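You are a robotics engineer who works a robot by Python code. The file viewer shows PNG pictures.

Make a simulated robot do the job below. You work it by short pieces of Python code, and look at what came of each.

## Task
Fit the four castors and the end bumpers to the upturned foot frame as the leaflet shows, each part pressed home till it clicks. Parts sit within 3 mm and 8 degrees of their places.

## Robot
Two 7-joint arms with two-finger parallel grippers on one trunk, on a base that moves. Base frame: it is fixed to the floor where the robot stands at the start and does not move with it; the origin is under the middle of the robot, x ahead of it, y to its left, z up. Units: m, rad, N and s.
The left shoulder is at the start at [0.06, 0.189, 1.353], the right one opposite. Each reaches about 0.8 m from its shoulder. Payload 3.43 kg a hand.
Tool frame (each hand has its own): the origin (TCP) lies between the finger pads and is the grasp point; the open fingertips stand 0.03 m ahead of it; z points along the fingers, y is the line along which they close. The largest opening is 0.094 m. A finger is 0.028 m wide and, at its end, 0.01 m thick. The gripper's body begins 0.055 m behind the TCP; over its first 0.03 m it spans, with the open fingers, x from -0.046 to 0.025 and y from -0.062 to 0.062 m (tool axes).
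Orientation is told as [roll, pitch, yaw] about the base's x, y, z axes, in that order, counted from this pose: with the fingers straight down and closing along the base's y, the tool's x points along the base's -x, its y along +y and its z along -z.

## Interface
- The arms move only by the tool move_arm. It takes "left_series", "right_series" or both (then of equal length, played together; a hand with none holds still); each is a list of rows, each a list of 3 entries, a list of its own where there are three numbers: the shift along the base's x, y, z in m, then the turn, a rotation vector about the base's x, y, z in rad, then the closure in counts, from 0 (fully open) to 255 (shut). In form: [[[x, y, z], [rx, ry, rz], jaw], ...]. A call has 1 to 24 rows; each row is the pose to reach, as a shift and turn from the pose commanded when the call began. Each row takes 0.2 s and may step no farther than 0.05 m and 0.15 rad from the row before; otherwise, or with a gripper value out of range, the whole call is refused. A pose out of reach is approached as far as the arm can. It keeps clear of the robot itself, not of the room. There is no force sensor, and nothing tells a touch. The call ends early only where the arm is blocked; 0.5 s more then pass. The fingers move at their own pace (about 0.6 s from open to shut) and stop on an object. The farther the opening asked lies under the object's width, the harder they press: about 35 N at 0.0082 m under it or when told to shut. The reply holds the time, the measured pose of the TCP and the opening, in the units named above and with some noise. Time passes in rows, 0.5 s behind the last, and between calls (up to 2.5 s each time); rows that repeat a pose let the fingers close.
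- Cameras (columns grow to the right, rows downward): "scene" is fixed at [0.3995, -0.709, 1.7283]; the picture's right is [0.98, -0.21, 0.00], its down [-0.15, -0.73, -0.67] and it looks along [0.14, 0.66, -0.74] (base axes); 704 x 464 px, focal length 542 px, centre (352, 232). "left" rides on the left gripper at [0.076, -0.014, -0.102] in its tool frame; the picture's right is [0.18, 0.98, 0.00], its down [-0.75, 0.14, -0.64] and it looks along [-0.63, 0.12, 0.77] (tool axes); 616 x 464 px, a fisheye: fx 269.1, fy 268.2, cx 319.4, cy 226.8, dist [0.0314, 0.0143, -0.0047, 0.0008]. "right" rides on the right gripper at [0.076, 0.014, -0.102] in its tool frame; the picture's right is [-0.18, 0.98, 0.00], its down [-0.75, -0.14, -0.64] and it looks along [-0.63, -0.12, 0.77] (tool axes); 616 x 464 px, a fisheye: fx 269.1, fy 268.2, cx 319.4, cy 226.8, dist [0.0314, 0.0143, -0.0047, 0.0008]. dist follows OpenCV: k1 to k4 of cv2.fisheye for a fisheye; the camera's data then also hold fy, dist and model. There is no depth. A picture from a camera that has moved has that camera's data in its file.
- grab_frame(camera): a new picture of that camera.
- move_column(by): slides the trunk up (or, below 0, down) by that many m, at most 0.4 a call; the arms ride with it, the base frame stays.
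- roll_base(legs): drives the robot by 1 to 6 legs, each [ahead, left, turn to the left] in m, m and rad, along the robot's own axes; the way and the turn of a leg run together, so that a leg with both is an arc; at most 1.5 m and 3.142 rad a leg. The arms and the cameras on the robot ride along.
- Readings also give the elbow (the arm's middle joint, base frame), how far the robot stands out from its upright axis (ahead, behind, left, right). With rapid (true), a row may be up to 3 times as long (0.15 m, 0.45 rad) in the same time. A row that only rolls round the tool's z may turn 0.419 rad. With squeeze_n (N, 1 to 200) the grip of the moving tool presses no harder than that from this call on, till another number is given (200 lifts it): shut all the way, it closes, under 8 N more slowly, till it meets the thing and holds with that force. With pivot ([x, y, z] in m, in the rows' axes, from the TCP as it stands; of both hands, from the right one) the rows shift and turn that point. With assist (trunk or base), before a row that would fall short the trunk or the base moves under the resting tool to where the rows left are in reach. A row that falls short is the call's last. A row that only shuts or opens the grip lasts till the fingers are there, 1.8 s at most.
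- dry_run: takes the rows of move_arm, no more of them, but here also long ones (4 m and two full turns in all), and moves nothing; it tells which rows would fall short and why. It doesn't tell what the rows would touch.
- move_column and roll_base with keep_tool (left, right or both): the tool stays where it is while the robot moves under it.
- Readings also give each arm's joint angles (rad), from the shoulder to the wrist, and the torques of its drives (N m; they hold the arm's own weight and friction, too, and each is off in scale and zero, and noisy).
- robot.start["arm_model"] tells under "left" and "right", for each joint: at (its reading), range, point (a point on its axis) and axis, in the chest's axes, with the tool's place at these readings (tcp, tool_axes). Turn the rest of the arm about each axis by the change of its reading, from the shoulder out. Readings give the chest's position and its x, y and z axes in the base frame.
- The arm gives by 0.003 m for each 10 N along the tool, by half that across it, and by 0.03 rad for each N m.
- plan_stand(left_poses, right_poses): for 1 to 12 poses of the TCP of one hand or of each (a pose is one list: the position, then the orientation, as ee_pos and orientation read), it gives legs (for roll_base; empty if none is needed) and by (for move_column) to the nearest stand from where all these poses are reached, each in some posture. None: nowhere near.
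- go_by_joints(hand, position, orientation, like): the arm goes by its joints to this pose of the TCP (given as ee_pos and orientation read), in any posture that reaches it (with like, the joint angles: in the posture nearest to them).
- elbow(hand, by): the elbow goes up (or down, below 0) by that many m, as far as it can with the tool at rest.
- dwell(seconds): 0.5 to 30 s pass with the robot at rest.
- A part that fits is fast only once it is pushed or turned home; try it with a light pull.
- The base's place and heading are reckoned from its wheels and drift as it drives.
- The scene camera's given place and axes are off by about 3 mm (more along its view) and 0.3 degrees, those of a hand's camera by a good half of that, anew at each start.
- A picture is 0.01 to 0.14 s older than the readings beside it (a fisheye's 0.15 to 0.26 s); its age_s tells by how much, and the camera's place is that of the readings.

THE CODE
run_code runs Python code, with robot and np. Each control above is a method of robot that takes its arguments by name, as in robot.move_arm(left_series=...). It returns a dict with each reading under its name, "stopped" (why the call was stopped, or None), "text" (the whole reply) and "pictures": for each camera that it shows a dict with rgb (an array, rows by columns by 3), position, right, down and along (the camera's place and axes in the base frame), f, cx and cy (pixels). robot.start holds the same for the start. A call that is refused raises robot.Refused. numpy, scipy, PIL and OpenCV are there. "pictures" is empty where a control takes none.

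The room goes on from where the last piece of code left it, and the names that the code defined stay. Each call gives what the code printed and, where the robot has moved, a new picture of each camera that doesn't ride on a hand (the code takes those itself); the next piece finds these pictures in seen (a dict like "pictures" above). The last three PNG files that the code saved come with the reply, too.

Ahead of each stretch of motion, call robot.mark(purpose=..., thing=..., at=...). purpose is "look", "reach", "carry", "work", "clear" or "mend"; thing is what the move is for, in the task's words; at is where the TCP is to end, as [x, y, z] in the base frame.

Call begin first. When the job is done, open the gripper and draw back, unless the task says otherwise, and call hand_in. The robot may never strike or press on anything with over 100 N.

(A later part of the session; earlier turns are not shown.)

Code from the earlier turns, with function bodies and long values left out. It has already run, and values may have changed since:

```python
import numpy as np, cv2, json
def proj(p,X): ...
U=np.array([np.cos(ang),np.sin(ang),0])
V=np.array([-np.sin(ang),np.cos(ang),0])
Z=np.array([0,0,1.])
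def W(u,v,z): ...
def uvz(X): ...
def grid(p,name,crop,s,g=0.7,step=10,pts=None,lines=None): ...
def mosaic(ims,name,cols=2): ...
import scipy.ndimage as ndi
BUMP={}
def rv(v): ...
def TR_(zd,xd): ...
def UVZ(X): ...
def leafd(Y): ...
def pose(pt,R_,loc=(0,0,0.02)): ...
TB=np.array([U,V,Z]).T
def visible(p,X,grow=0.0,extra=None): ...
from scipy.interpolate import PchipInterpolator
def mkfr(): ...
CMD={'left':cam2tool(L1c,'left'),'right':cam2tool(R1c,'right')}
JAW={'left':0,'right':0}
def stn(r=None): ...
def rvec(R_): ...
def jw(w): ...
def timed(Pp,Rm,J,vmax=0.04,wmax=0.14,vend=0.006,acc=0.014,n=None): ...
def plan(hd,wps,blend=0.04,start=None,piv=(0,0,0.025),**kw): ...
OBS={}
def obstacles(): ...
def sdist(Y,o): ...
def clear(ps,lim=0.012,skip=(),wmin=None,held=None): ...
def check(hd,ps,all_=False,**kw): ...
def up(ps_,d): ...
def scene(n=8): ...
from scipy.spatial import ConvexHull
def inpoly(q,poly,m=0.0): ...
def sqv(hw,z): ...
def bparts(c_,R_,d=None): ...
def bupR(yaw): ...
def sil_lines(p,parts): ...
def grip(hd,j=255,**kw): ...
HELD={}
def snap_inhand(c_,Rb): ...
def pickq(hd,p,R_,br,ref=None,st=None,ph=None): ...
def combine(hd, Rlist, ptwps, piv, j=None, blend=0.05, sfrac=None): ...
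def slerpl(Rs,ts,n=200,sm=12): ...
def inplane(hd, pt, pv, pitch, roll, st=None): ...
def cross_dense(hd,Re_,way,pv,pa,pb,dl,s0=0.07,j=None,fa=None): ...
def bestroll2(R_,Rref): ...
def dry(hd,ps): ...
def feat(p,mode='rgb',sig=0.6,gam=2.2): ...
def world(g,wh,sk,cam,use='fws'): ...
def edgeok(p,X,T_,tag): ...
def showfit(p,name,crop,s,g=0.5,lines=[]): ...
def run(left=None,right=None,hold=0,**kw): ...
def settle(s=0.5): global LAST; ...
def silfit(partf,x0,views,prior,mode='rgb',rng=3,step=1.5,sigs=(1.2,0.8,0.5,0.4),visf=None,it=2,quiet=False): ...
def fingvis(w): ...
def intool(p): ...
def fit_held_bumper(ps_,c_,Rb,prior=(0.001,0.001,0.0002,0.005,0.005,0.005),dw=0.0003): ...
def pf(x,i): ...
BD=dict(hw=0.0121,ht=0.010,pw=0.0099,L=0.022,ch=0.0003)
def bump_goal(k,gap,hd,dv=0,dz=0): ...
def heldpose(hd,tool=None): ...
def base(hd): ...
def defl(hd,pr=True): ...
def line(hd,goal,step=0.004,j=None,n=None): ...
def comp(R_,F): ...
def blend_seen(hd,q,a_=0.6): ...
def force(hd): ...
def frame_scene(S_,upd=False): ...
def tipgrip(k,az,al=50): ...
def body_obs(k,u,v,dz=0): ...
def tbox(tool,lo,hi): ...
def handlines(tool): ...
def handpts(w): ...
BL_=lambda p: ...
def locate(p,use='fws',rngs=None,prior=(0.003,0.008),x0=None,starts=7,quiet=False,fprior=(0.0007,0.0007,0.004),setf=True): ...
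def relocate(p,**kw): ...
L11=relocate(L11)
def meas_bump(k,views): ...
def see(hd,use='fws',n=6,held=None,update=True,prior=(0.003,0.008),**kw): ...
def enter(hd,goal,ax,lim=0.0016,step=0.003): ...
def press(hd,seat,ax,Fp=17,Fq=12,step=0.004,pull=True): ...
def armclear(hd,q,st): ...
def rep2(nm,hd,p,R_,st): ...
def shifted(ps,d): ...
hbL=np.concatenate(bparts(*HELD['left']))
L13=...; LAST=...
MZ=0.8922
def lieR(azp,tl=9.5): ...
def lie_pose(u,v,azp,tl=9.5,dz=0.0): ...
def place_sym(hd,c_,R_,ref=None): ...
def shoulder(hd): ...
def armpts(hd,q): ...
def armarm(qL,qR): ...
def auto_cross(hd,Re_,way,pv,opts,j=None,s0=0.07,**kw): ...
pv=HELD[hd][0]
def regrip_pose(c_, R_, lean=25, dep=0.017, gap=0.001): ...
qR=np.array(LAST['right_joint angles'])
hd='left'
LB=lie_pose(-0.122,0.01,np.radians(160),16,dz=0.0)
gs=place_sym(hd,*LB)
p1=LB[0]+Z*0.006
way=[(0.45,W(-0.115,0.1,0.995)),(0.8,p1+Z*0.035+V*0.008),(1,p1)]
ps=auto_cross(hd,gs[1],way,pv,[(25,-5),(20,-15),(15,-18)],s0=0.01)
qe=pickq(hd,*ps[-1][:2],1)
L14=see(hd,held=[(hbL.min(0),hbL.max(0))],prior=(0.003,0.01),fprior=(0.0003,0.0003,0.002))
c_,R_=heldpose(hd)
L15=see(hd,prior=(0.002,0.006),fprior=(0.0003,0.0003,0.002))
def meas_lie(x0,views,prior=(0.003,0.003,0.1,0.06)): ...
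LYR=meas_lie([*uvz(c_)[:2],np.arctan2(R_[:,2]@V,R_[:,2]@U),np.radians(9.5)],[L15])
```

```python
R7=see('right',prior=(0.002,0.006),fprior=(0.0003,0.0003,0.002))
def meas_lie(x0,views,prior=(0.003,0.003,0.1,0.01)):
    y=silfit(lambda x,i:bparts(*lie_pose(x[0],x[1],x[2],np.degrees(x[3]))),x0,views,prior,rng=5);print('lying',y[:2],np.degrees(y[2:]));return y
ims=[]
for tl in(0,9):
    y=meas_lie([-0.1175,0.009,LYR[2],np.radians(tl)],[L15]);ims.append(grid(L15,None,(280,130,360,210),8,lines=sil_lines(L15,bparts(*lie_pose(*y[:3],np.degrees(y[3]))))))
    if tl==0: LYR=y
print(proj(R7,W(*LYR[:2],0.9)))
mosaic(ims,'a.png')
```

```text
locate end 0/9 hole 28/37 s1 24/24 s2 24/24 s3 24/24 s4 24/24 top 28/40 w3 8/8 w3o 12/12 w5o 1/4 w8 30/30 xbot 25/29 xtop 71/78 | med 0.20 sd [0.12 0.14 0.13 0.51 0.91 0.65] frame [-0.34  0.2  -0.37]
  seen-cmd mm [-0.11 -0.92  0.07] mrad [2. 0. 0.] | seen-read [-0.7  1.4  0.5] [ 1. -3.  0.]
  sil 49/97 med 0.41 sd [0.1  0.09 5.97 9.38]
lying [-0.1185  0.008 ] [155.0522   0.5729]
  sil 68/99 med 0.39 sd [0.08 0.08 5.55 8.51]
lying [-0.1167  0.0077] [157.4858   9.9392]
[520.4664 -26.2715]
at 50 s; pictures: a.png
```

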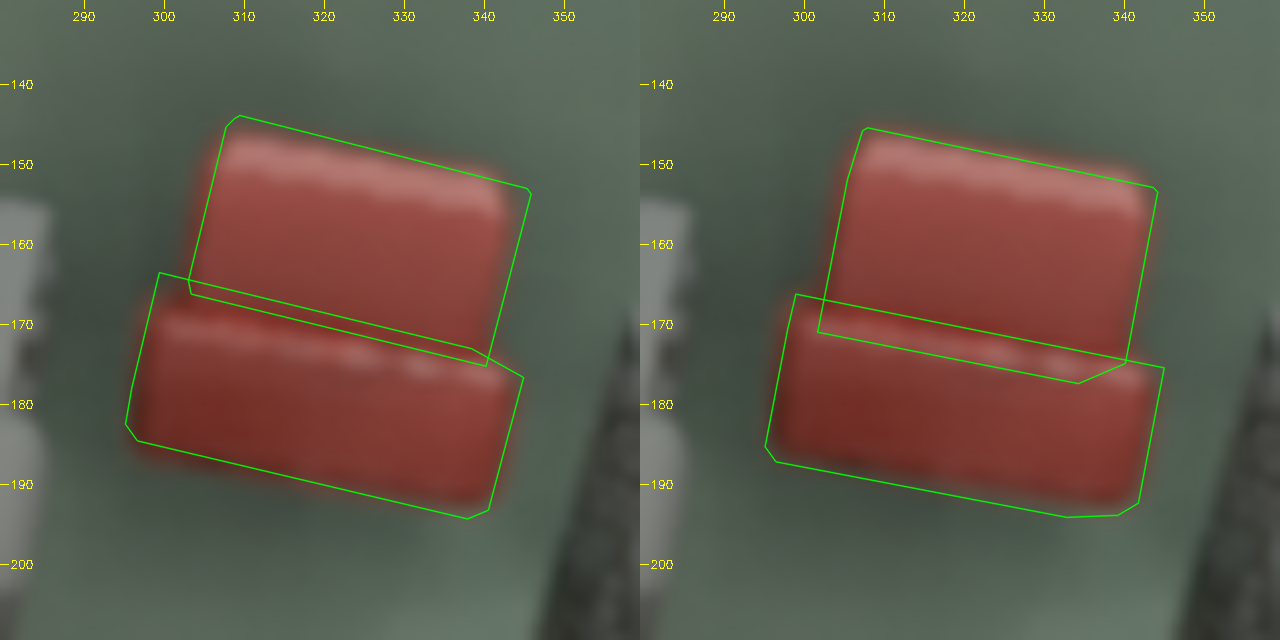

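```python
def octv(hw,z,c_): return [[sx*a_,sy*b_,z] for sx in(1,-1) for sy in(1,-1) for a_,b_ in((hw,hw-c_),(hw-c_,hw))]
def bparts(c_,R_,d=None):
    d=d or BD;k=d.get('hc',0.0009)
    head=np.array(sqv(d['hw']-k,0)+octv(d['hw'],k,k)+octv(d['hw'],d['ht']-k,k)+sqv(d['hw']-k,d['ht']))
    plug=np.array(octv(d['pw'],d['ht']-0.001,k)+octv(d['pw'],d['L']-d['ch'],k)+sqv(d['pw']-d['ch'],d['L']))
    return [head@R_.T+c_,plug@R_.T+c_]
def sil_samples(p,parts,step=2.0,vis=True,trim=1.0):
    Q=[proj(p,v) for v in parts];out=[]
    for k,(v,q) in enumerate(zip(parts,Q)):
        hv=ConvexHull(q).vertices
        for i,j in zip(hv,np.roll(hv,-1)):
            Ln=np.linalg.norm(q[i]-q[j])
            if Ln<(0.7 if len(hv)>20 else 2.5): continue
            n=max(1,int((Ln-2*trim)/step));t=(np.arange(n)+0.5)/n;m=min(trim/Ln,0.45);t=m+t*(1-2*m)
            X=v[i]+t[:,None]*(v[j]-v[i]);qq=proj(p,X);ok=np.ones(n,bool)
            for k2,q2 in enumerate(Q):
                if k2!=k: ok&=~inpoly(qq,q2,0.8)
            if vis and ok.any(): ok&=visible(p,X,0.0005)
            out+=[(k,i,j,tt) for tt in t[ok]]
    return out
BD=dict(hw=0.012,ht=0.010,pw=0.0098,L=0.022,ch=0.0011)
ims=[]
for tl in(0,9):
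    y=meas_lie([-0.1175,0.009,np.radians(160),np.radians(tl)],[L15],(0.003,0.003,0.02,0.01));ims.append(grid(L15,None,(280,130,360,210),8,lines=sil_lines(L15,bparts(*lie_pose(*y[:3],np.degrees(y[3]))))))
    if tl==0: LYR=y
mosaic(ims,'a.png')
OBS['lyR']=('cyl',[LYR[0]-0.01,LYR[1]+0.004,0.904],2,0.016,0.0125)
meas_bump('b3',[L13,L11])
hd='left';gL=tipgrip('b3',np.degrees(BUMP['b3'][3]));hL=up(gL,-gL[1][:,2]*0.02+Z*0.015);pv=np.array([0,0,0.028]);p0=CMD[hd][0]+CMD[hd][1]@pv;p1=hL[0]+hL[1]@pv
way=[(0.2,p0+Z*0.04+U*0.004),(0.5,W(-0.09,0.1,0.995)),(0.8,W(-0.05,0.205,0.965)),(1,p1)]
psL=auto_cross(hd,hL[1],way,pv,[(-20,20),(-10,30),(-15,35)],s0=0.1,j=([0,0.3,1],[JAW[hd],JAW[hd],jw(0.04)]))
print(clear(psL,0.015))
g_=regrip_pose(*lie_pose(*LYR[:3],5));hR=up(g_,Z*0.03-g_[1][:,2]*0.012)
psR=plan('right',[pose(W(-0.12,-0.06,0.985),rv(0.6*rvec(hR[1]@CMD['right'][1].T))@CMD['right'][1]),(*hR,jw(0.038))],blend=0.1,vend=0.003,acc=0.008);check('right',psR)
```

```text
sil 63/88 med 0.30 sd [0.1  0.08 5.68 9.82]
lying [-0.1175  0.0089] [160.5541   0.3385]
  sil 65/89 med 0.23 sd [0.07 0.08 5.72 8.59]
lying [-0.1165  0.0084] [159.6835   8.8986]
  sil 77/96 med 0.23 sd [ 0.15  0.09 11.29]
b3 [-0.0097  0.2178] -19.595274914691174 moved [0.9921 0.6477]
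   -20 20 12 ....++...
   -10 30 12 ....++...
   -15 35 12 ....++...
  use (-0.20000000000000018, -20, 20, np.float64(0.0))
{'fing-lyR': (4.5, 0)}
right rows 9 q_end [-0.9   0.83  0.78  1.79  0.91 -0.65  0.41] maxerr 0.0000 0.000 {'chest': 0.065} {}
  dry: right hand would fall short: row 8 (row 8: the arm would meet the other arm; short by 0.012 m and 0.0 rad; another posture of the arm reaches the last pose; with assist the robot looks for a place from which the rows are in reach)
at 50 s; pictures: scene, a.png
```

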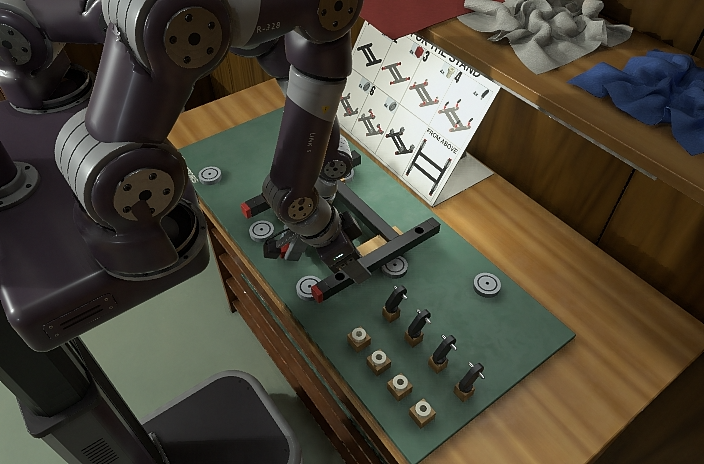

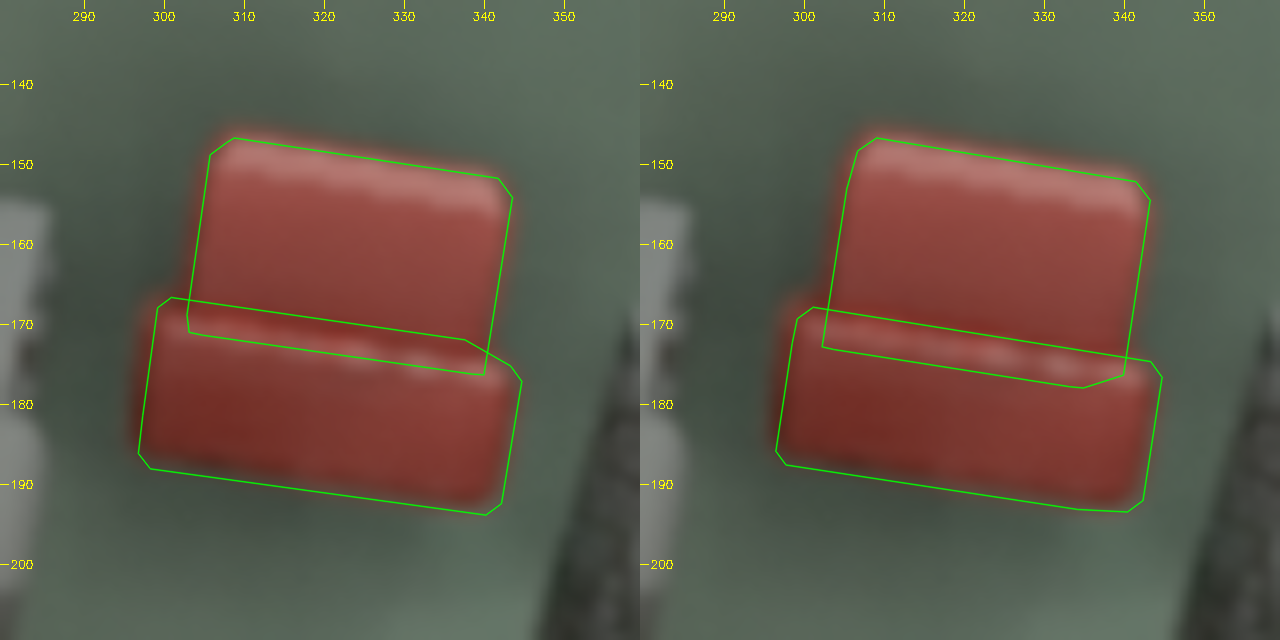

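```python
psL=timed(*cross_dense('left',hL[1],way,pv,-15,30,0.004,0.1,([0,0.3,1],[JAW['left'],JAW['left'],jw(0.04)])),vend=0.003,wmax=0.145);print(dry('left',psL))
robot.mark(purpose='reach',thing='end bumper',at=gL[0].tolist())
run(left=psL)
d=dry('right',psR);print(d)
if d.startswith('every'):
    robot.mark(purpose='reach',thing='end bumper',at=g_[0].tolist())
    run(right=psR)
settle()
L16=see('left',fprior=(0.0003,0.0003,0.002));R8=see('right',fprior=(0.0003,0.0003,0.002))
meas_bump('b3',[L16,L13])
y=meas_lie([*LYR[:3],np.radians(5)],[R8,L15],(0.002,0.002,0.03,0.1))
mosaic([showfit(R8,None,(220,40,420,220),5,lines=sil_lines(R8,bparts(*lie_pose(*y[:3],np.degrees(y[3]))))),showfit(L16,None,(220,40,420,220),5,lines=BL_(L16))],'a.png')
```

```text
every row is in reach
left t=52.4 uvz [-0.0452  0.2291  0.9619] read-cmd mm [-2.8 -0.4  1.1] mrad [-7.  2.  7.] w 0.0398 q [ 0.25  1.29  0.46  1.97 -0.45 -1.37 -0.3 ] chest z 1.3593
every row is in reach
right t=54.9 uvz [-0.1256  0.0121  0.9728] read-cmd mm [ 0.9  0.1 -0.4] mrad [-4.  8. -2.] w 0.0382 q [-0.9   0.83  0.79  1.77  0.91 -0.64  0.4 ] chest z 1.3579
  locate bot 13/15 end 9/10 top 66/72 w4b 8/8 w4o 15/17 w6b 7/7 w6o 12/12 xbot 4/9 xtop 71/76 | med 0.22 sd [0.73 0.49 0.12 0.77 0.85 2.93] frame [-0.4   0.24  0.07]
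  seen-cmd mm [0.48 1.87 1.69] mrad [-4.  1.  2.] | seen-read [1.4 2.3 1. ] [ 3. -1. -5.]
  locate bot 32/34 hole 54/56 s1 24/24 s2 24/24 s3 23/24 s4 23/24 top 131/134 w2 27/52 w2b 8/8 w2o 34/36 w3 40/40 w3b 13/13 w3o 36/36 w4 38/38 w5 25/25 w5b 10/12 w5o 13/14 xbot 26/26 xtop 51/52 | med 0.16 sd [0.07 0.07 0.06 0.29 0.71 0.44] frame [-0.51  0.04  1.04]
  seen-cmd mm [ 0.48  1.9  -0.79] mrad [-1.  5. -1.] | seen-read [ 0.2  1.3 -0.6] [ 3. -3.  0.]
  sil 100/129 med 0.44 sd [0.11 0.06 6.94]
b3 [-0.0088  0.2182] -19.022799517081193 moved [0.8988 0.3749]
  sil 138/171 med 0.21 sd [0.04 0.05 4.14 6.43]
lying [-0.1167  0.0084] [159.3017   7.4078]
at 55 s; pictures: scene, a.png
```

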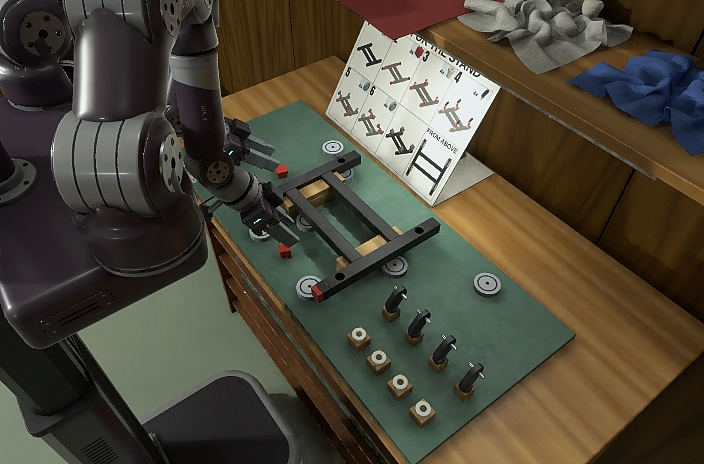

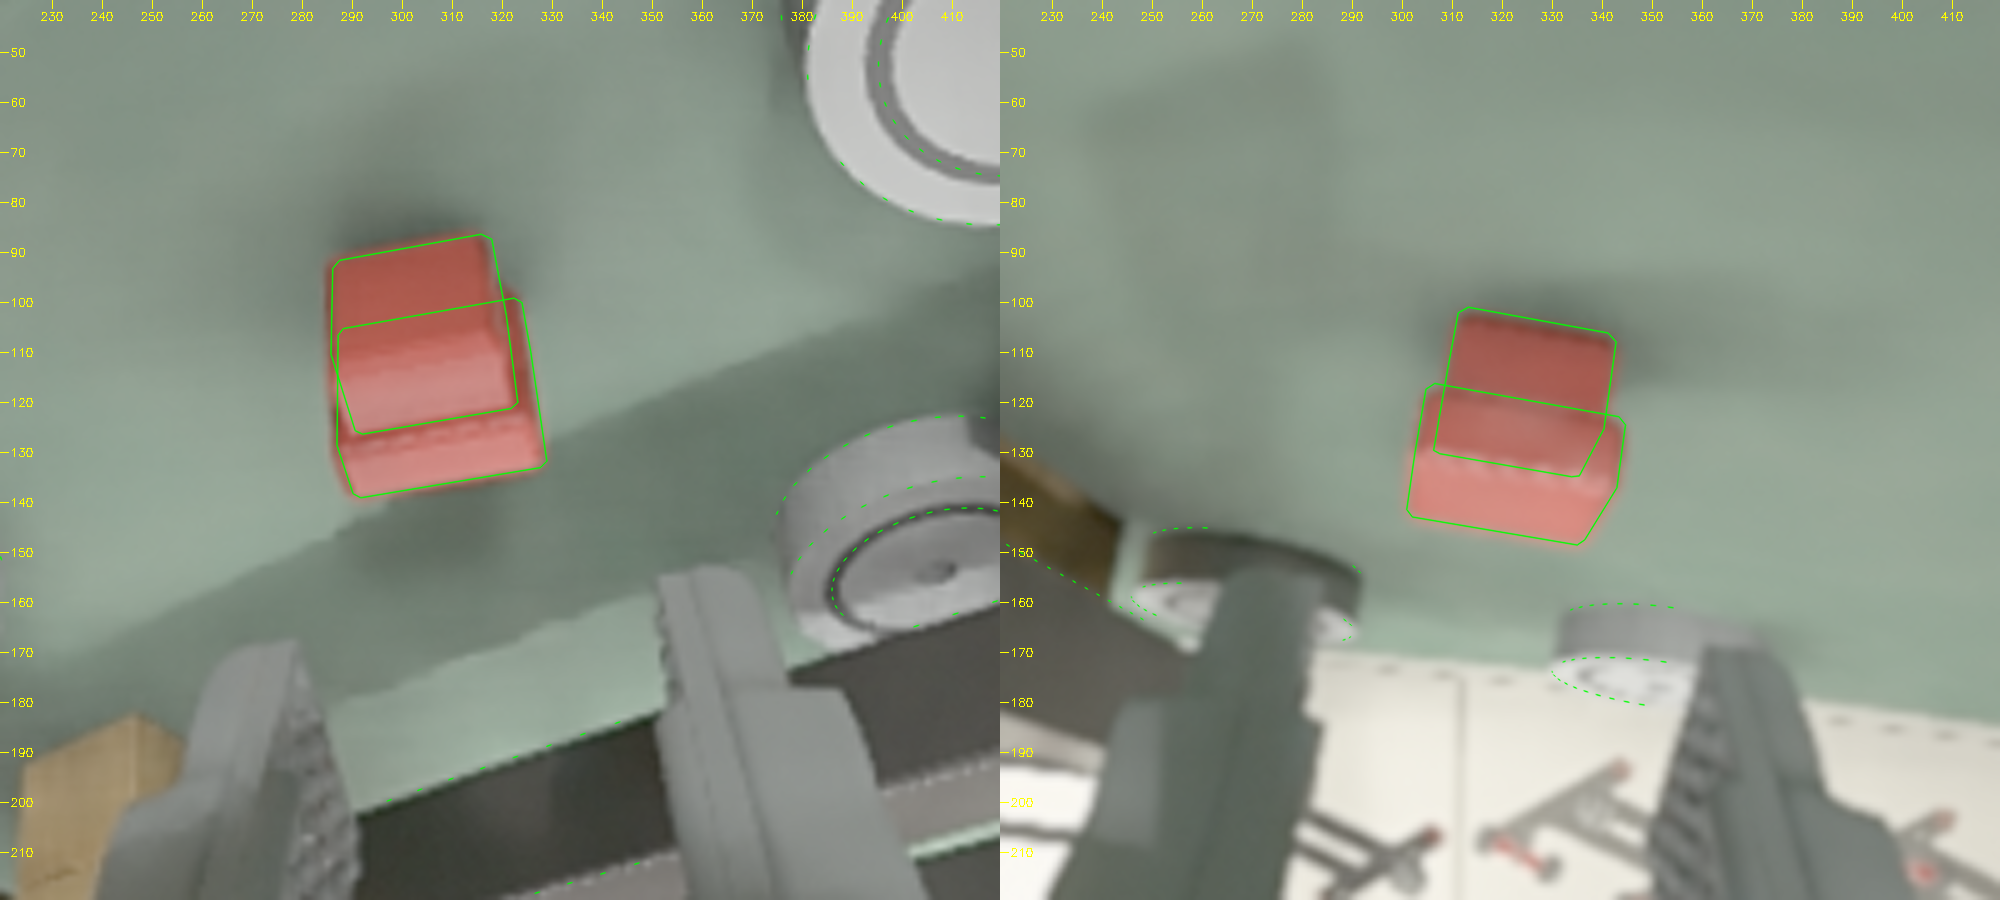

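```python
S10=scene(16)
def binner(c_,R_):
    upv=max([s*R_[:,i] for i in(0,1) for s in(1,-1)],key=lambda v:v[2]);ax=R_[:,2];sd=np.cross(upv,ax);k=0.0005
    return [(np.array([c_+ax*z+upv*h_+s*sd*w for s in(1,-1)]),(0,255,255)) for z,h_,w in((BD['L']-k,BD['pw']-k,BD['pw']-k),(BD['ht']-k,BD['hw']-k,BD['hw']-k),(BD['ht'],BD['pw'],BD['pw']-k))]
ims=[]
for tl in(0,10.4):
    y=meas_lie([*LYR[:3],np.radians(tl)],[R8,L15,S10],(0.002,0.002,0.03,0.0005));lp=lie_pose(*y[:3],np.degrees(y[3]))
    ims+=[grid(R8,None,(275,80,340,145),10,lines=sil_lines(R8,bparts(*lp))+binner(*lp)),grid(S10,None,(274,241,298,265),27,lines=sil_lines(S10,bparts(*lp)))]
mosaic(ims,'a.png')
```

```text
sil 155/193 med 0.35 sd [0.04 0.05 3.97 0.5 ]
lying [-0.1174  0.0088] [160.8897   0.0076]
  sil 141/189 med 0.25 sd [0.04 0.05 4.18 0.5 ]
lying [-0.1165  0.0084] [159.552   10.3947]
at 55 s; pictures: a.png
```

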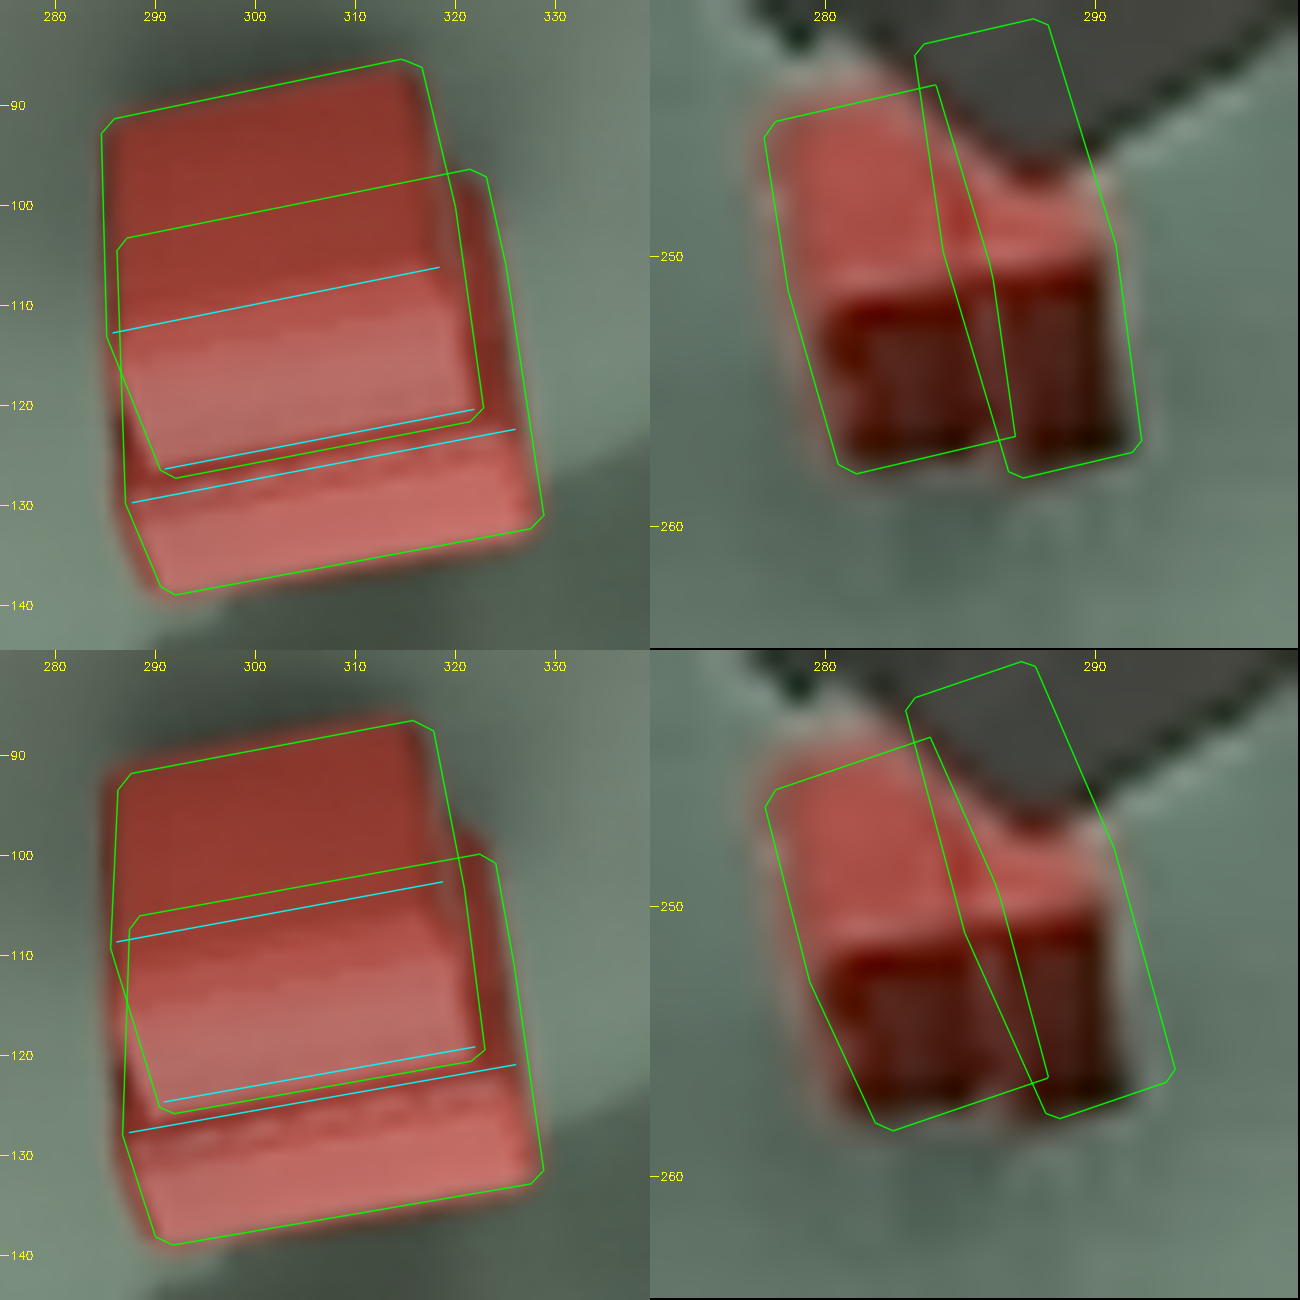

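```python
BD['ch']=0.0017
LYR=meas_lie([*LYR[:3],0],[R8,L15,S10],(0.002,0.002,0.03,0.0005));lp=lie_pose(*LYR[:3],0)
gR=regrip_pose(*lp,25,0.017,0.0012);gL=tipgrip('b3',np.degrees(BUMP['b3'][3]))
psR=plan('right',[gR],vmax=0.015,vend=0.002,acc=0.005);psL=plan('left',[gL],vmax=0.015,vend=0.002,acc=0.005)
print(len(psR),clear(psR,skip=('lyR',)),clear(psL,skip=('b3',)),dry('right',psR))
run(left=psL,right=psR);settle()
R9=see('right',prior=(0.0015,0.005),fprior=(0.0003,0.0003,0.002))
cor=lambda hd:CMD[hd][0]+CMD[hd][1]@np.array([0.014,0,0.03])
print('corner err in bumper axes',(cor('right')-gR[0]-gR[1]@np.array([0.014,0,0.03]))@lp[1]*1e3,'(up, side, along plug)')
showfit(R9,'a.png',(220,80,420,240),6,lines=sil_lines(R9,bparts(*lp))+binner(*lp))
```

```text
sil 152/186 med 0.27 sd [0.04 0.05 4.14 0.5 ]
lying [-0.1175  0.0088] [160.8673   0.0037]
5 {'fing-mat': (8.7, 4)} {'cam-w1': (1.9, 4)} every row is in reach
left t=57.4 uvz [-0.0286  0.2214  0.9342] read-cmd mm [-1.4 -3.1  1.2] mrad [-8.  1. -5.] w 0.0398 q [ 0.18  1.37  0.44  1.85 -0.41 -1.34 -0.25] chest z 1.3579
right t=57.4 uvz [-0.1183  0.0062  0.9333] read-cmd mm [ 0.  -2.9  1. ] mrad [-1. -6. -1.] w 0.0382 q [-0.8   0.94  0.81  1.64  0.77 -0.59  0.43] chest z 1.3579
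  locate bot 30/30 hole 27/28 s1 19/19 s2 24/24 s3 21/24 s4 24/24 top 64/65 w2 23/52 w2b 15/15 w2o 35/36 w3 40/40 w3b 11/13 w3o 36/36 w5 19/19 w5b 6/6 w5o 10/13 xbot 12/13 | med 0.14 sd [0.06 0.06 0.05 0.39 0.99 0.49] frame [-0.29 -0.07  0.97]
  seen-cmd mm [-0.03 -1.61  1.5 ] mrad [ 1. -7. -3.] | seen-read [-0.2  1.2  0.4] [ 2. -2. -1.]
corner err in bumper axes [ 1.4368 -1.4686 -0.5648] (up, side, along plug)
at 58 s; pictures: scene, a.png
```

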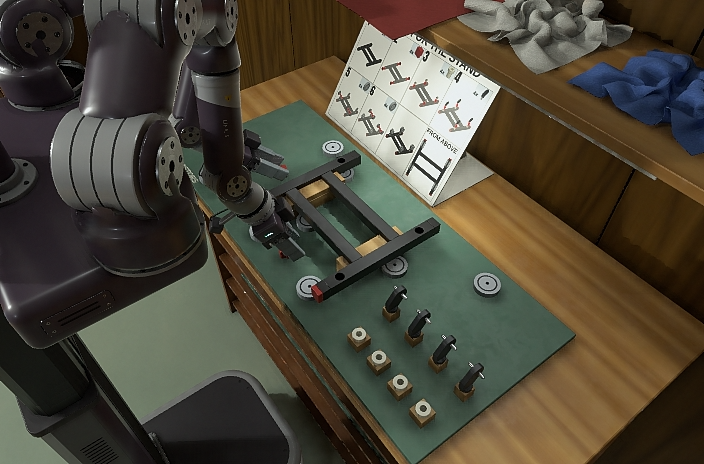

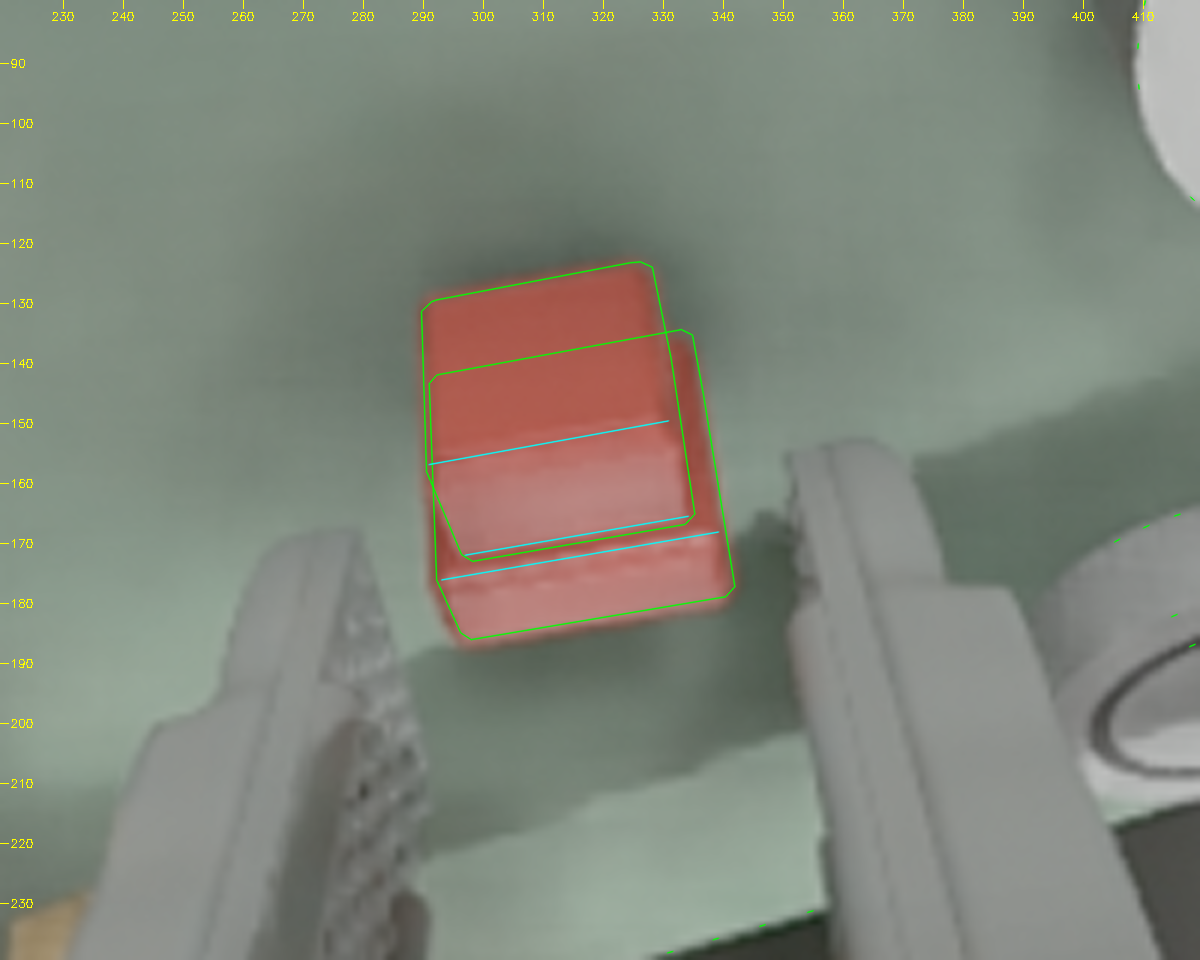

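```python
run(right=[(*gR,JAW['right'])])
run(left=[(*CMD['left'],255)],right=[(*CMD['right'],255)]);settle()
R10=see('right',prior=(0.0015,0.005),fprior=(0.0003,0.0003,0.002));L17=see('left',prior=(0.0015,0.005),fprior=(0.0003,0.0003,0.002))
ims=[]
for hd,p,(cw,Rw) in(('right',R10,lp),('left',L17,(W(*BUMP['b3'][:3]),bupR(BUMP['b3'][3])))):
    t,R_=p['tool'];c_,Rb=snap_inhand(R_.T@(cw-t),R_.T@Rw)
    c_,Rb,qs=fit_held_bumper([p],c_,Rb,prior=(0.0003,0.001,0.0003,0.005,0.005,0.005),dw=0.0002);HELD[hd]=(c_,Rb);print(hd,c_,Rb[:,2],'corner in bumper',Rb.T@(np.array([0.014,0,0.03])-c_))
    ims.append(grid(qs[0],None,(270,110,370,215),7,g=0.5,lines=sil_lines(qs[0],bparts(c_,Rb))))
mosaic(ims,'a.png')
del BUMP['b3'],OBS['lyR']
```

```text
right t=58.5 uvz [-0.1173  0.0077  0.9336] read-cmd mm [ 1.  -1.4  1.3] mrad [-5.  6.  5.] w 0.0382 q [-0.8   0.94  0.8   1.64  0.78 -0.58  0.41] chest z 1.3579
left t=59.1 uvz [-0.0284  0.2215  0.934 ] read-cmd mm [-1.2 -3.   1. ] mrad [-0. -1. -4.] w 0.0237 q [ 0.18  1.38  0.44  1.85 -0.4  -1.34 -0.26] chest z 1.3579
right t=59.1 uvz [-0.1198  0.0069  0.9333] read-cmd mm [-1.5 -2.2  1. ] mrad [-5.  8.  5.] w 0.0239 q [-0.8   0.94  0.8   1.64  0.78 -0.58  0.41] chest z 1.3579
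  locate bot 32/32 hole 26/28 s1 19/19 s2 24/24 s3 22/24 s4 24/24 top 59/60 w2 23/52 w2b 15/15 w2o 36/36 w3 40/40 w3b 15/15 w3o 36/36 w5 28/29 w5b 8/8 w5o 13/15 xbot 11/11 | med 0.13 sd [0.06 0.06 0.05 0.37 0.93 0.49] frame [-0.17 -0.06  1.33]
  seen-cmd mm [-0.26 -0.54  0.65] mrad [-2.  6.  6.] | seen-read [ 1.4  1.5 -0.4] [ 3. -0.  1.]
  locate bot 16/19 | med 0.18 sd [1.08 0.76 0.4  3.94 2.22 4.37] frame [-0.17 -0.    1.36]
  seen-cmd mm [-1.32 -1.2   1.47] mrad [ 2. -7. -3.] | seen-read [-0.3  1.8  0.3] [ 2. -6. -1.]
  sil 85/96 med 0.22 sd [0.19 0.06 0.22 3.88 4.89 3.74 0.05]
  inhand d [  0.63   0.93  -0.21 -13.02  -2.15  -3.32   0.  ]
right [0.0108 0.0009 0.026 ] [ 0.9092  0.013  -0.4162] corner in bumper [-0.0049 -0.001   0.0012]
  sil 56/83 med 0.20 sd [0.29 0.08 0.08 4.1  4.44 4.48 0.05]
  inhand d [-0.09  0.76 -0.69  3.92 -3.41 -3.93  0.  ]
left [0.0021 0.0008 0.0284] [ 0.7679 -0.0039  0.6405] corner in bumper [ 0.0064 -0.0007  0.0102]
at 60 s; pictures: scene, a.png
```

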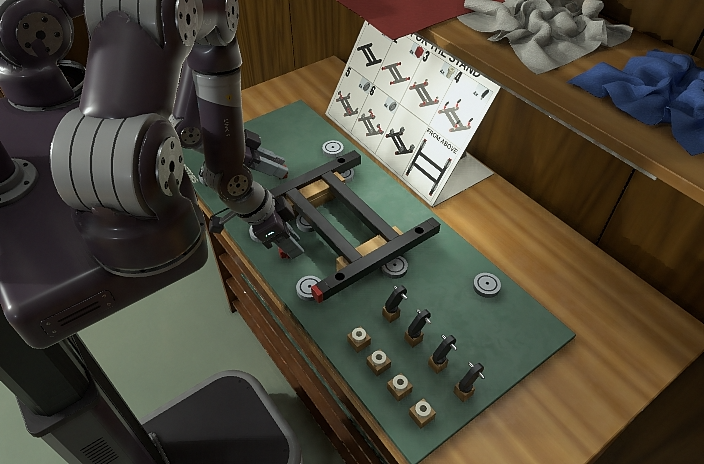

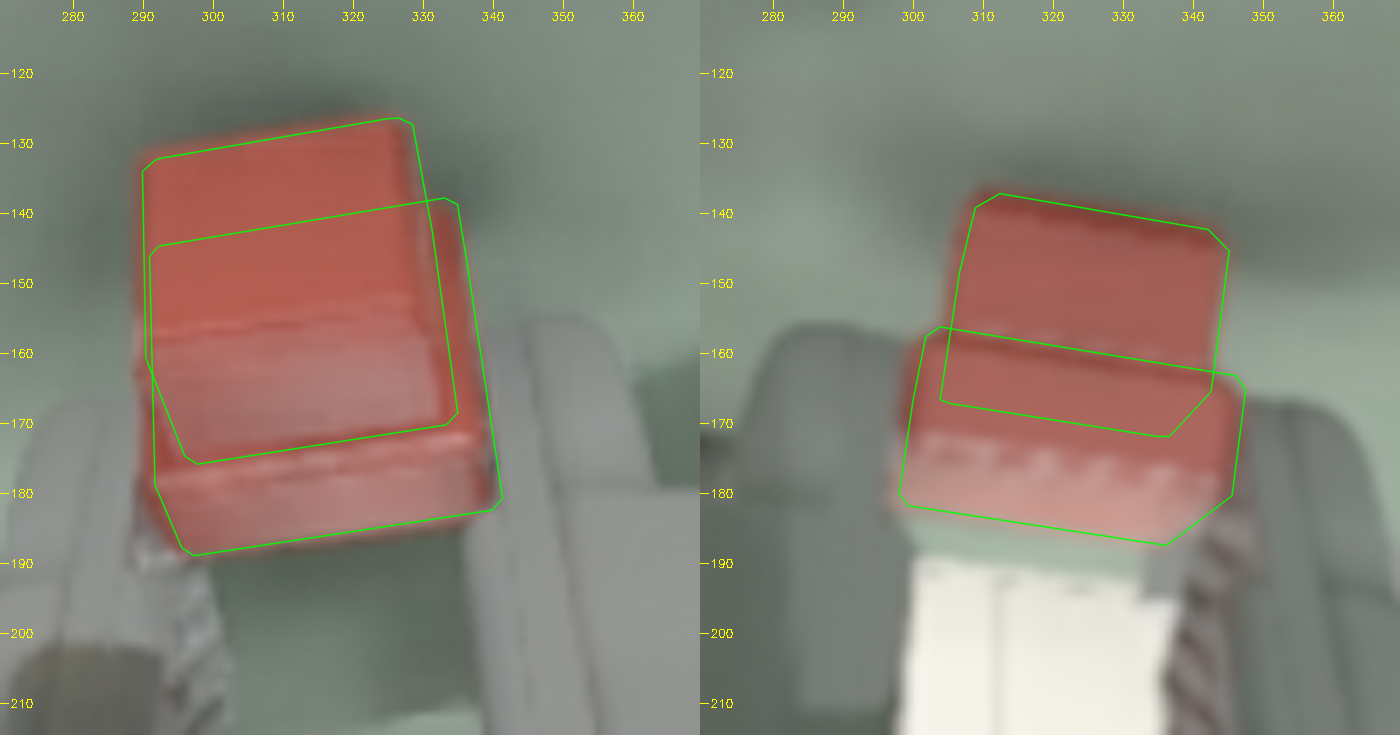

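```python
_feat=feat
def feat(p,mode='rgb',sig=0.6,gam=2.2):
    if mode=='redn':
        a=ndi.gaussian_filter(np.asarray(p['rgb'],np.float32),(sig,sig,0));return (200*(a[...,0]-a[...,1])/(a[...,0]+a[...,1]+10))[...,None].astype(np.float32)
    return _feat(p,mode,sig,gam)
def fit_held_bumper(ps_,c_,Rb,prior=(0.001,0.001,0.0002,0.005,0.005,0.005),dw=0.0003,mode='redn'):
    qs=[intool(p) for p in ps_]
    y=silfit(lambda y,i:bparts(c_+Rb@y[:3],Rb@rv(y[3:6]),dict(BD,hw=BD['hw']+y[6],pw=BD['pw']+y[6],L=BD['L']+y[6])),np.zeros(7),qs,list(prior)+[dw],visf=fingvis(ps_[0]['w']),mode=mode,sigs=(1.5,1.0,0.7))
    print('  inhand d',np.round(y*1e3,2));return c_+Rb@y[:3],Rb@rv(y[3:6]),qs
ims=[]
for hd,p in(('right',R10),('left',L17)):
    c_,Rb=snap_inhand(*HELD[hd])
    c_,Rb,qs=fit_held_bumper([p],c_,Rb,prior=(0.0003,0.001,0.0003,0.003,0.005,0.003),dw=0.0004);HELD[hd]=(c_,Rb);print(hd,c_,Rb[:,2],'corner in bumper',Rb.T@(np.array([0.014,0,0.03])-c_))
    q=dict(qs[0]);q['rgb']=np.repeat(feat(q,'redn')*2.5+80,3,2)
    ims+=[grid(qs[0],None,(275,115,355,205),7,g=0.5,lines=sil_lines(qs[0],bparts(c_,Rb))),grid(q,None,(275,115,355,205),7,g=1,lines=sil_lines(qs[0],bparts(c_,Rb)))]
mosaic(ims,'a.png')
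```

```text
sil 99/99 med 0.70 sd [0.2  0.07 0.24 2.78 4.89 2.78 0.05]
  inhand d [ 0.3   0.47 -0.02 -7.45 -3.13 -0.13  0.43]
right [0.0107 0.0005 0.0258] [ 0.9105  0.0074 -0.4133] corner in bumper [-0.0052 -0.0005  0.0012]
  sil 86/86 med 0.21 sd [0.29 0.08 0.09 2.82 4.5  2.89 0.06]
  inhand d [ 0.01  0.21 -0.21  1.45 -1.4  -0.82  0.32]
left [0.0019 0.0002 0.0282] [ 0.767  -0.0014  0.6416] corner in bumper [ 0.0064 -0.0002  0.0104]
at 60 s; pictures: a.png
```

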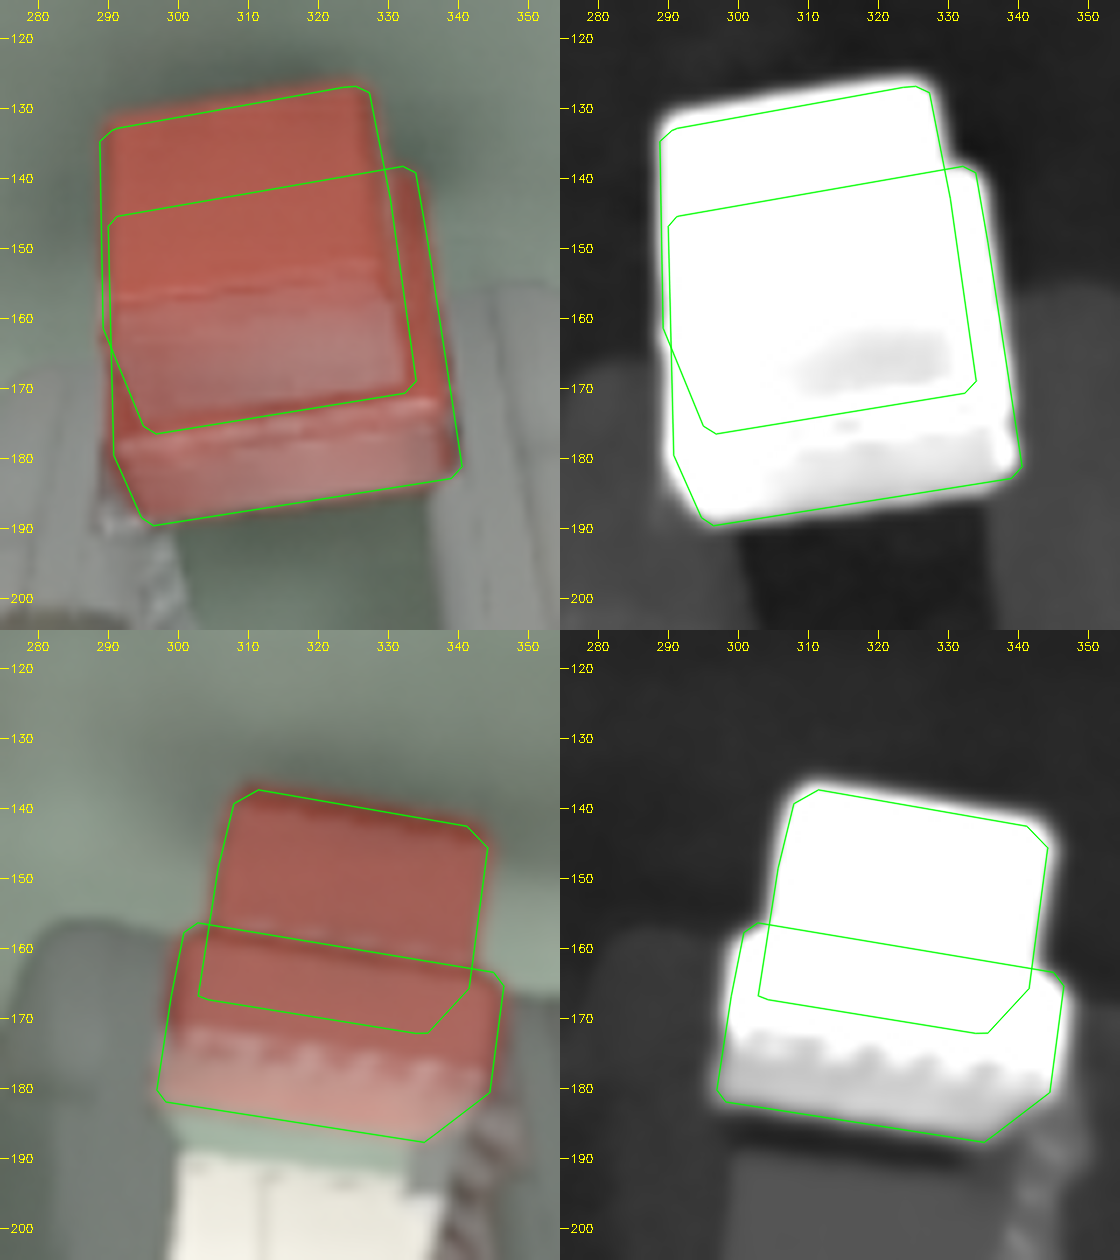

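```python
def handpts(w,hd=None):
    Ls=[]
    def bx(lo,hi,st=0.006):
        g=[np.linspace(lo[i],hi[i],max(2,int((hi[i]-lo[i])/st)+1)) for i in range(3)];M=np.stack(np.meshgrid(*g,indexing='ij'),-1)
        m=np.ones(M.shape[:3],bool);m[1:-1,1:-1,1:-1]=False;return M[m]
    for s in(1,-1):
        for z0,z1,th,hx in((0.007,0.03,0.0107,0.014),(-0.04,0.007,0.018,0.014),(-0.055,-0.04,0.018,0.016)):
            ys=sorted([s*(w/2+0.001),s*(w/2+th)]);Ls.append(bx([-hx,ys[0],z0],[hx,ys[1],z1],0.005))
    F=np.concatenate(Ls);a_=np.linspace(0,2*np.pi,24,endpoint=False)
    B=np.r_[bx([-0.0255,-0.052,-0.108],[0.0255,0.052,-0.055]),bx([-0.046,-0.022,-0.102],[-0.026,0.022,-0.058]),np.concatenate([np.c_[0.037*np.cos(a_),0.037*np.sin(a_),np.full(24,z_)] for z_ in np.arange(-0.24,-0.105,0.01)])]
    y0,y1={'left':(-0.034,0.002),'right':(-0.002,0.034),None:(-0.034,0.034)}[hd]
    Cm=np.r_[bx([0.068,y0,-0.125],[0.106,y1,-0.085],0.008),bx([0.03,y0*0.7-0.005,-0.14],[0.07,y1*0.7+0.005,-0.108],0.012)]
    return F,B,Cm
from functools import lru_cache
_hp=lru_cache(200)(handpts)
def clear(ps,lim=0.012,skip=(),wmin=None,held=None,hd=None):
    O=obstacles();res={};O['mat']=('box',[-0.198,-0.6,0.85],[0.45,0.6,MZ])
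    for i,(p,R_,j) in enumerate(ps):
        w=round(max(0.094*(1-j/255),wmin or 0),3)
        for nm,Xs in zip(('fing','body','cam','held'),_hp(w,hd)+((held,) if held is not None else ())):
            Y=UVZ(Xs@R_.T+p);cen=Y.mean(0)[None];rad=np.linalg.norm(Y-cen,axis=1).max()
            for k,o in list(O.items())+[('leaf',None)]:
                if k in skip: continue
                f=(lambda Y:leafd(Y)) if o is None else (lambda Y:sdist(Y,o))
                if f(cen)[0]-rad>lim: continue
                d=f(Y).min()
                if d<lim and d<res.get((nm,k),(1,))[0]: res[(nm,k)]=(d,i)
    return {'%s-%s'%k:(round(float(v[0])*1e3,1),v[1]) for k,v in res.items()}
def plane_dense(hd,Re_,way,pv,pa,pb,dl,s0=0.07,sa=0.45,sb=0.9,j=None):
    Rs_=CMD[hd][1];p0=CMD[hd][0]+Rs_@pv;f=PchipInterpolator([0]+[w[0] for w in way],np.array([p0]+[w[1] for w in way]))
    r0=rvec(inplane(hd,f(sa),pv,pa,0).T@bestroll2(inplane(hd,f(sa),pv,pa,0),Rs_))[2];r1=rvec(inplane(hd,f(sb),pv,pb,0).T@bestroll2(inplane(hd,f(sb),pv,pb,0),Re_))[2]
    r1=r0+(r1-r0+np.pi)%(2*np.pi)-np.pi;Rs=[Rs_,Rs_];ts=[0,s0]
    for k in np.linspace(0,1,11):
        s_=sa+k*(sb-sa);Rs.append(inplane(hd,f(s_),pv,pa+k*(pb-pa),0)@rv([dl,0,0])@rv([0,0,r0+(s_-s0)/(1-s0)*(r1-r0)]));ts.append(s_)
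    return combine(hd,slerpl(Rs+[Re_],ts+[1],sm=5),way,pv,j)
def scan(hd,mk,opts,dls=np.arange(-0.03,0.031,0.0075),**kw):
    best=None;kw=dict(dict(vend=0.003,wmax=0.145),**kw)
    for o in opts:
        ok=[]
        for dl in dls:
            ps=timed(*mk(o,dl),**kw);ok.append(dry(hd,ps).startswith('every'))
        runs=[];i=0
        while i<len(ok):
            if ok[i]:
                k=i
                while k+1<len(ok) and ok[k+1]: k+=1
                runs.append((k-i+1,(dls[i]+dls[k])/2));i=k
            i+=1
        print('  ',o,len(ps),''.join('+' if x_ else '.' for x_ in ok))
        if runs:
            n,dl=max(runs);val=min(n,6)-0.3*len(ps)
            if best is None or val>best[0]: best=(val,o,dl)
    if best is None: return None
    print('  use',best[1:]);return timed(*mk(*best[1:]),**kw)
hd='right';pv=HELD[hd][0];hb=np.concatenate(bparts(*HELD[hd]));p0=heldpose(hd)[0]
pre=bump_goal('FR',0.017,hd);p1=pre[0]+pre[1]@pv+Z*0.012;rep2('pre',hd,*up(pre,Z*0.012),stn())
way=[(0.15,p0+Z*0.05),(0.3,W(-0.085,-0.02,0.98)),(0.7,W(0.1,-0.1,0.98)),(0.88,W(0.162,-0.125,0.967)),(1,p1)]
ps=scan(hd,lambda o,dl:plane_dense(hd,pre[1],way,pv,o[0],o[1],dl,0.08,o[2],o[3]),[(22,22,0.45,0.9),(15,20,0.4,0.85),(5,15,0.4,0.75)])
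print(clear(ps,0.02,wmin=0.0238,held=hb,hd=hd));check(hd,ps,wmin=0.0238)
```

```text
pre r  | +1 ph 135..155 mg 0.91 w(-0.1 0.1 0.1) | -1 ph 155..157 mg 0.44 w(0.1 -0.0 -0.1)
   (22, 22, 0.45, 0.9) 12 ...++....
   (15, 20, 0.4, 0.85) 13 +++++....
   (5, 15, 0.4, 0.75) 13 +++++...+
  use ((15, 20, 0.4, 0.85), np.float64(-0.015))
{'held-mat': (13.7, 0), 'held-t-1': (4.5, 11)}
right rows 13 q_end [-0.02  1.24  0.23  1.25 -2.46  0.01  2.47] maxerr 0.0108 0.021 {'shelf': 0.052, 'cloth': 0.033} {}
  dry: every row is in reach
at 60 s; pictures: scene
```

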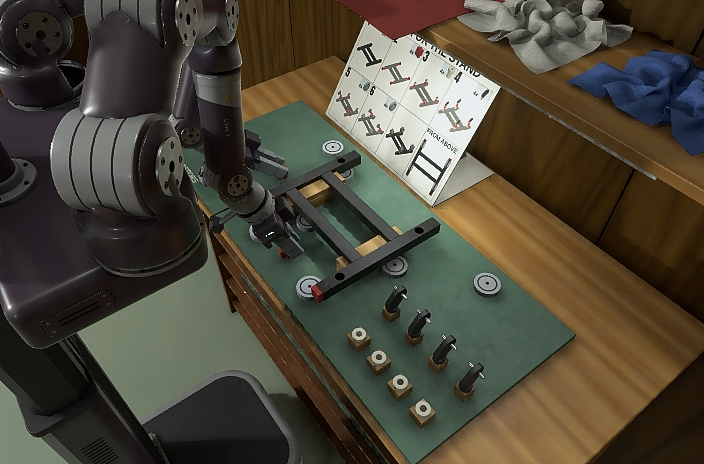

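```python
way=[(0.15,p0+Z*0.05),(0.3,W(-0.085,-0.02,0.98)),(0.68,W(0.1,-0.1,0.982)),(0.87,W(0.166,-0.125,0.969)),(1,p1)]
ps=timed(*plane_dense(hd,pre[1],way,pv,10,14,-0.005,0.08,0.4,0.78),vend=0.003,wmax=0.145)
print(len(ps),dry(hd,ps),clear(ps,0.02,wmin=0.0238,held=hb,hd=hd));check(hd,ps,wmin=0.0238)
if dry(hd,ps).startswith('every'):
    robot.mark(purpose='carry',thing='end bumper',at=bump_goal('FR',0,hd)[0].tolist())
    run(right=ps);settle();print(armclear(hd,np.array(LAST['right_joint angles']),stn()))
    hbox=[(hb.min(0)+0.002,hb.max(0)-0.002)]
    R11=see(hd,held=hbox,fprior=(0.0004,0.0004,0.002));c_,R_=heldpose(hd);print('head',uvz(c_),'axis',R_[:,2]@TB)
    S11=scene()
    mosaic([showfit(R11,None,(200,0,440,240),4,lines=sil_lines(R11,bparts(c_,R_))),grid(S11,None,(415,195,475,255),16,lines=sil_lines(S11,bparts(c_,R_))+mkfr())],'a.png')
```

```text
13 every row is in reach {'held-mat': (14.6, 0), 'held-t-1': (5.0, 12)}
right rows 13 q_end [-0.01  1.23  0.25  1.24 -0.14 -0.    0.15] maxerr 0.0023 0.017 {'shelf': 0.034, 'cloth': 0.023} {}
  dry: every row is in reach
right t=63.1 uvz [ 0.1677 -0.1335  0.9746] read-cmd mm [ 1.6 -3.3  1.8] mrad [-1. -1. -2.] w 0.0238 q [-0.02  1.05  0.63  0.96 -0.12  0.07  0.14] chest z 1.3568
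{'shelf': np.float64(0.06378782182746984), 'cloth': np.float64(0.047201000618012995), 'leaf': np.float64(0.12517183551030636), 'chest': np.float64(0.25691519684721736)}
  locate end 9/9 hole 27/28 top 16/16 w8 40/40 w8b 12/13 w8o 36/36 | med 0.14 sd [0.39 0.33 0.26 2.4  3.56 2.14] frame [-0.46 -0.4  -1.6 ]
  seen-cmd mm [ 1.47 -2.17  1.05] mrad [-4. -8. -5.] | seen-read [-0.1  0.9 -1. ] [-3. -7. -3.]
head [ 0.1685 -0.1319  0.9459] axis [-1.      0.0037 -0.0081]
at 64 s; pictures: scene, a.png
```

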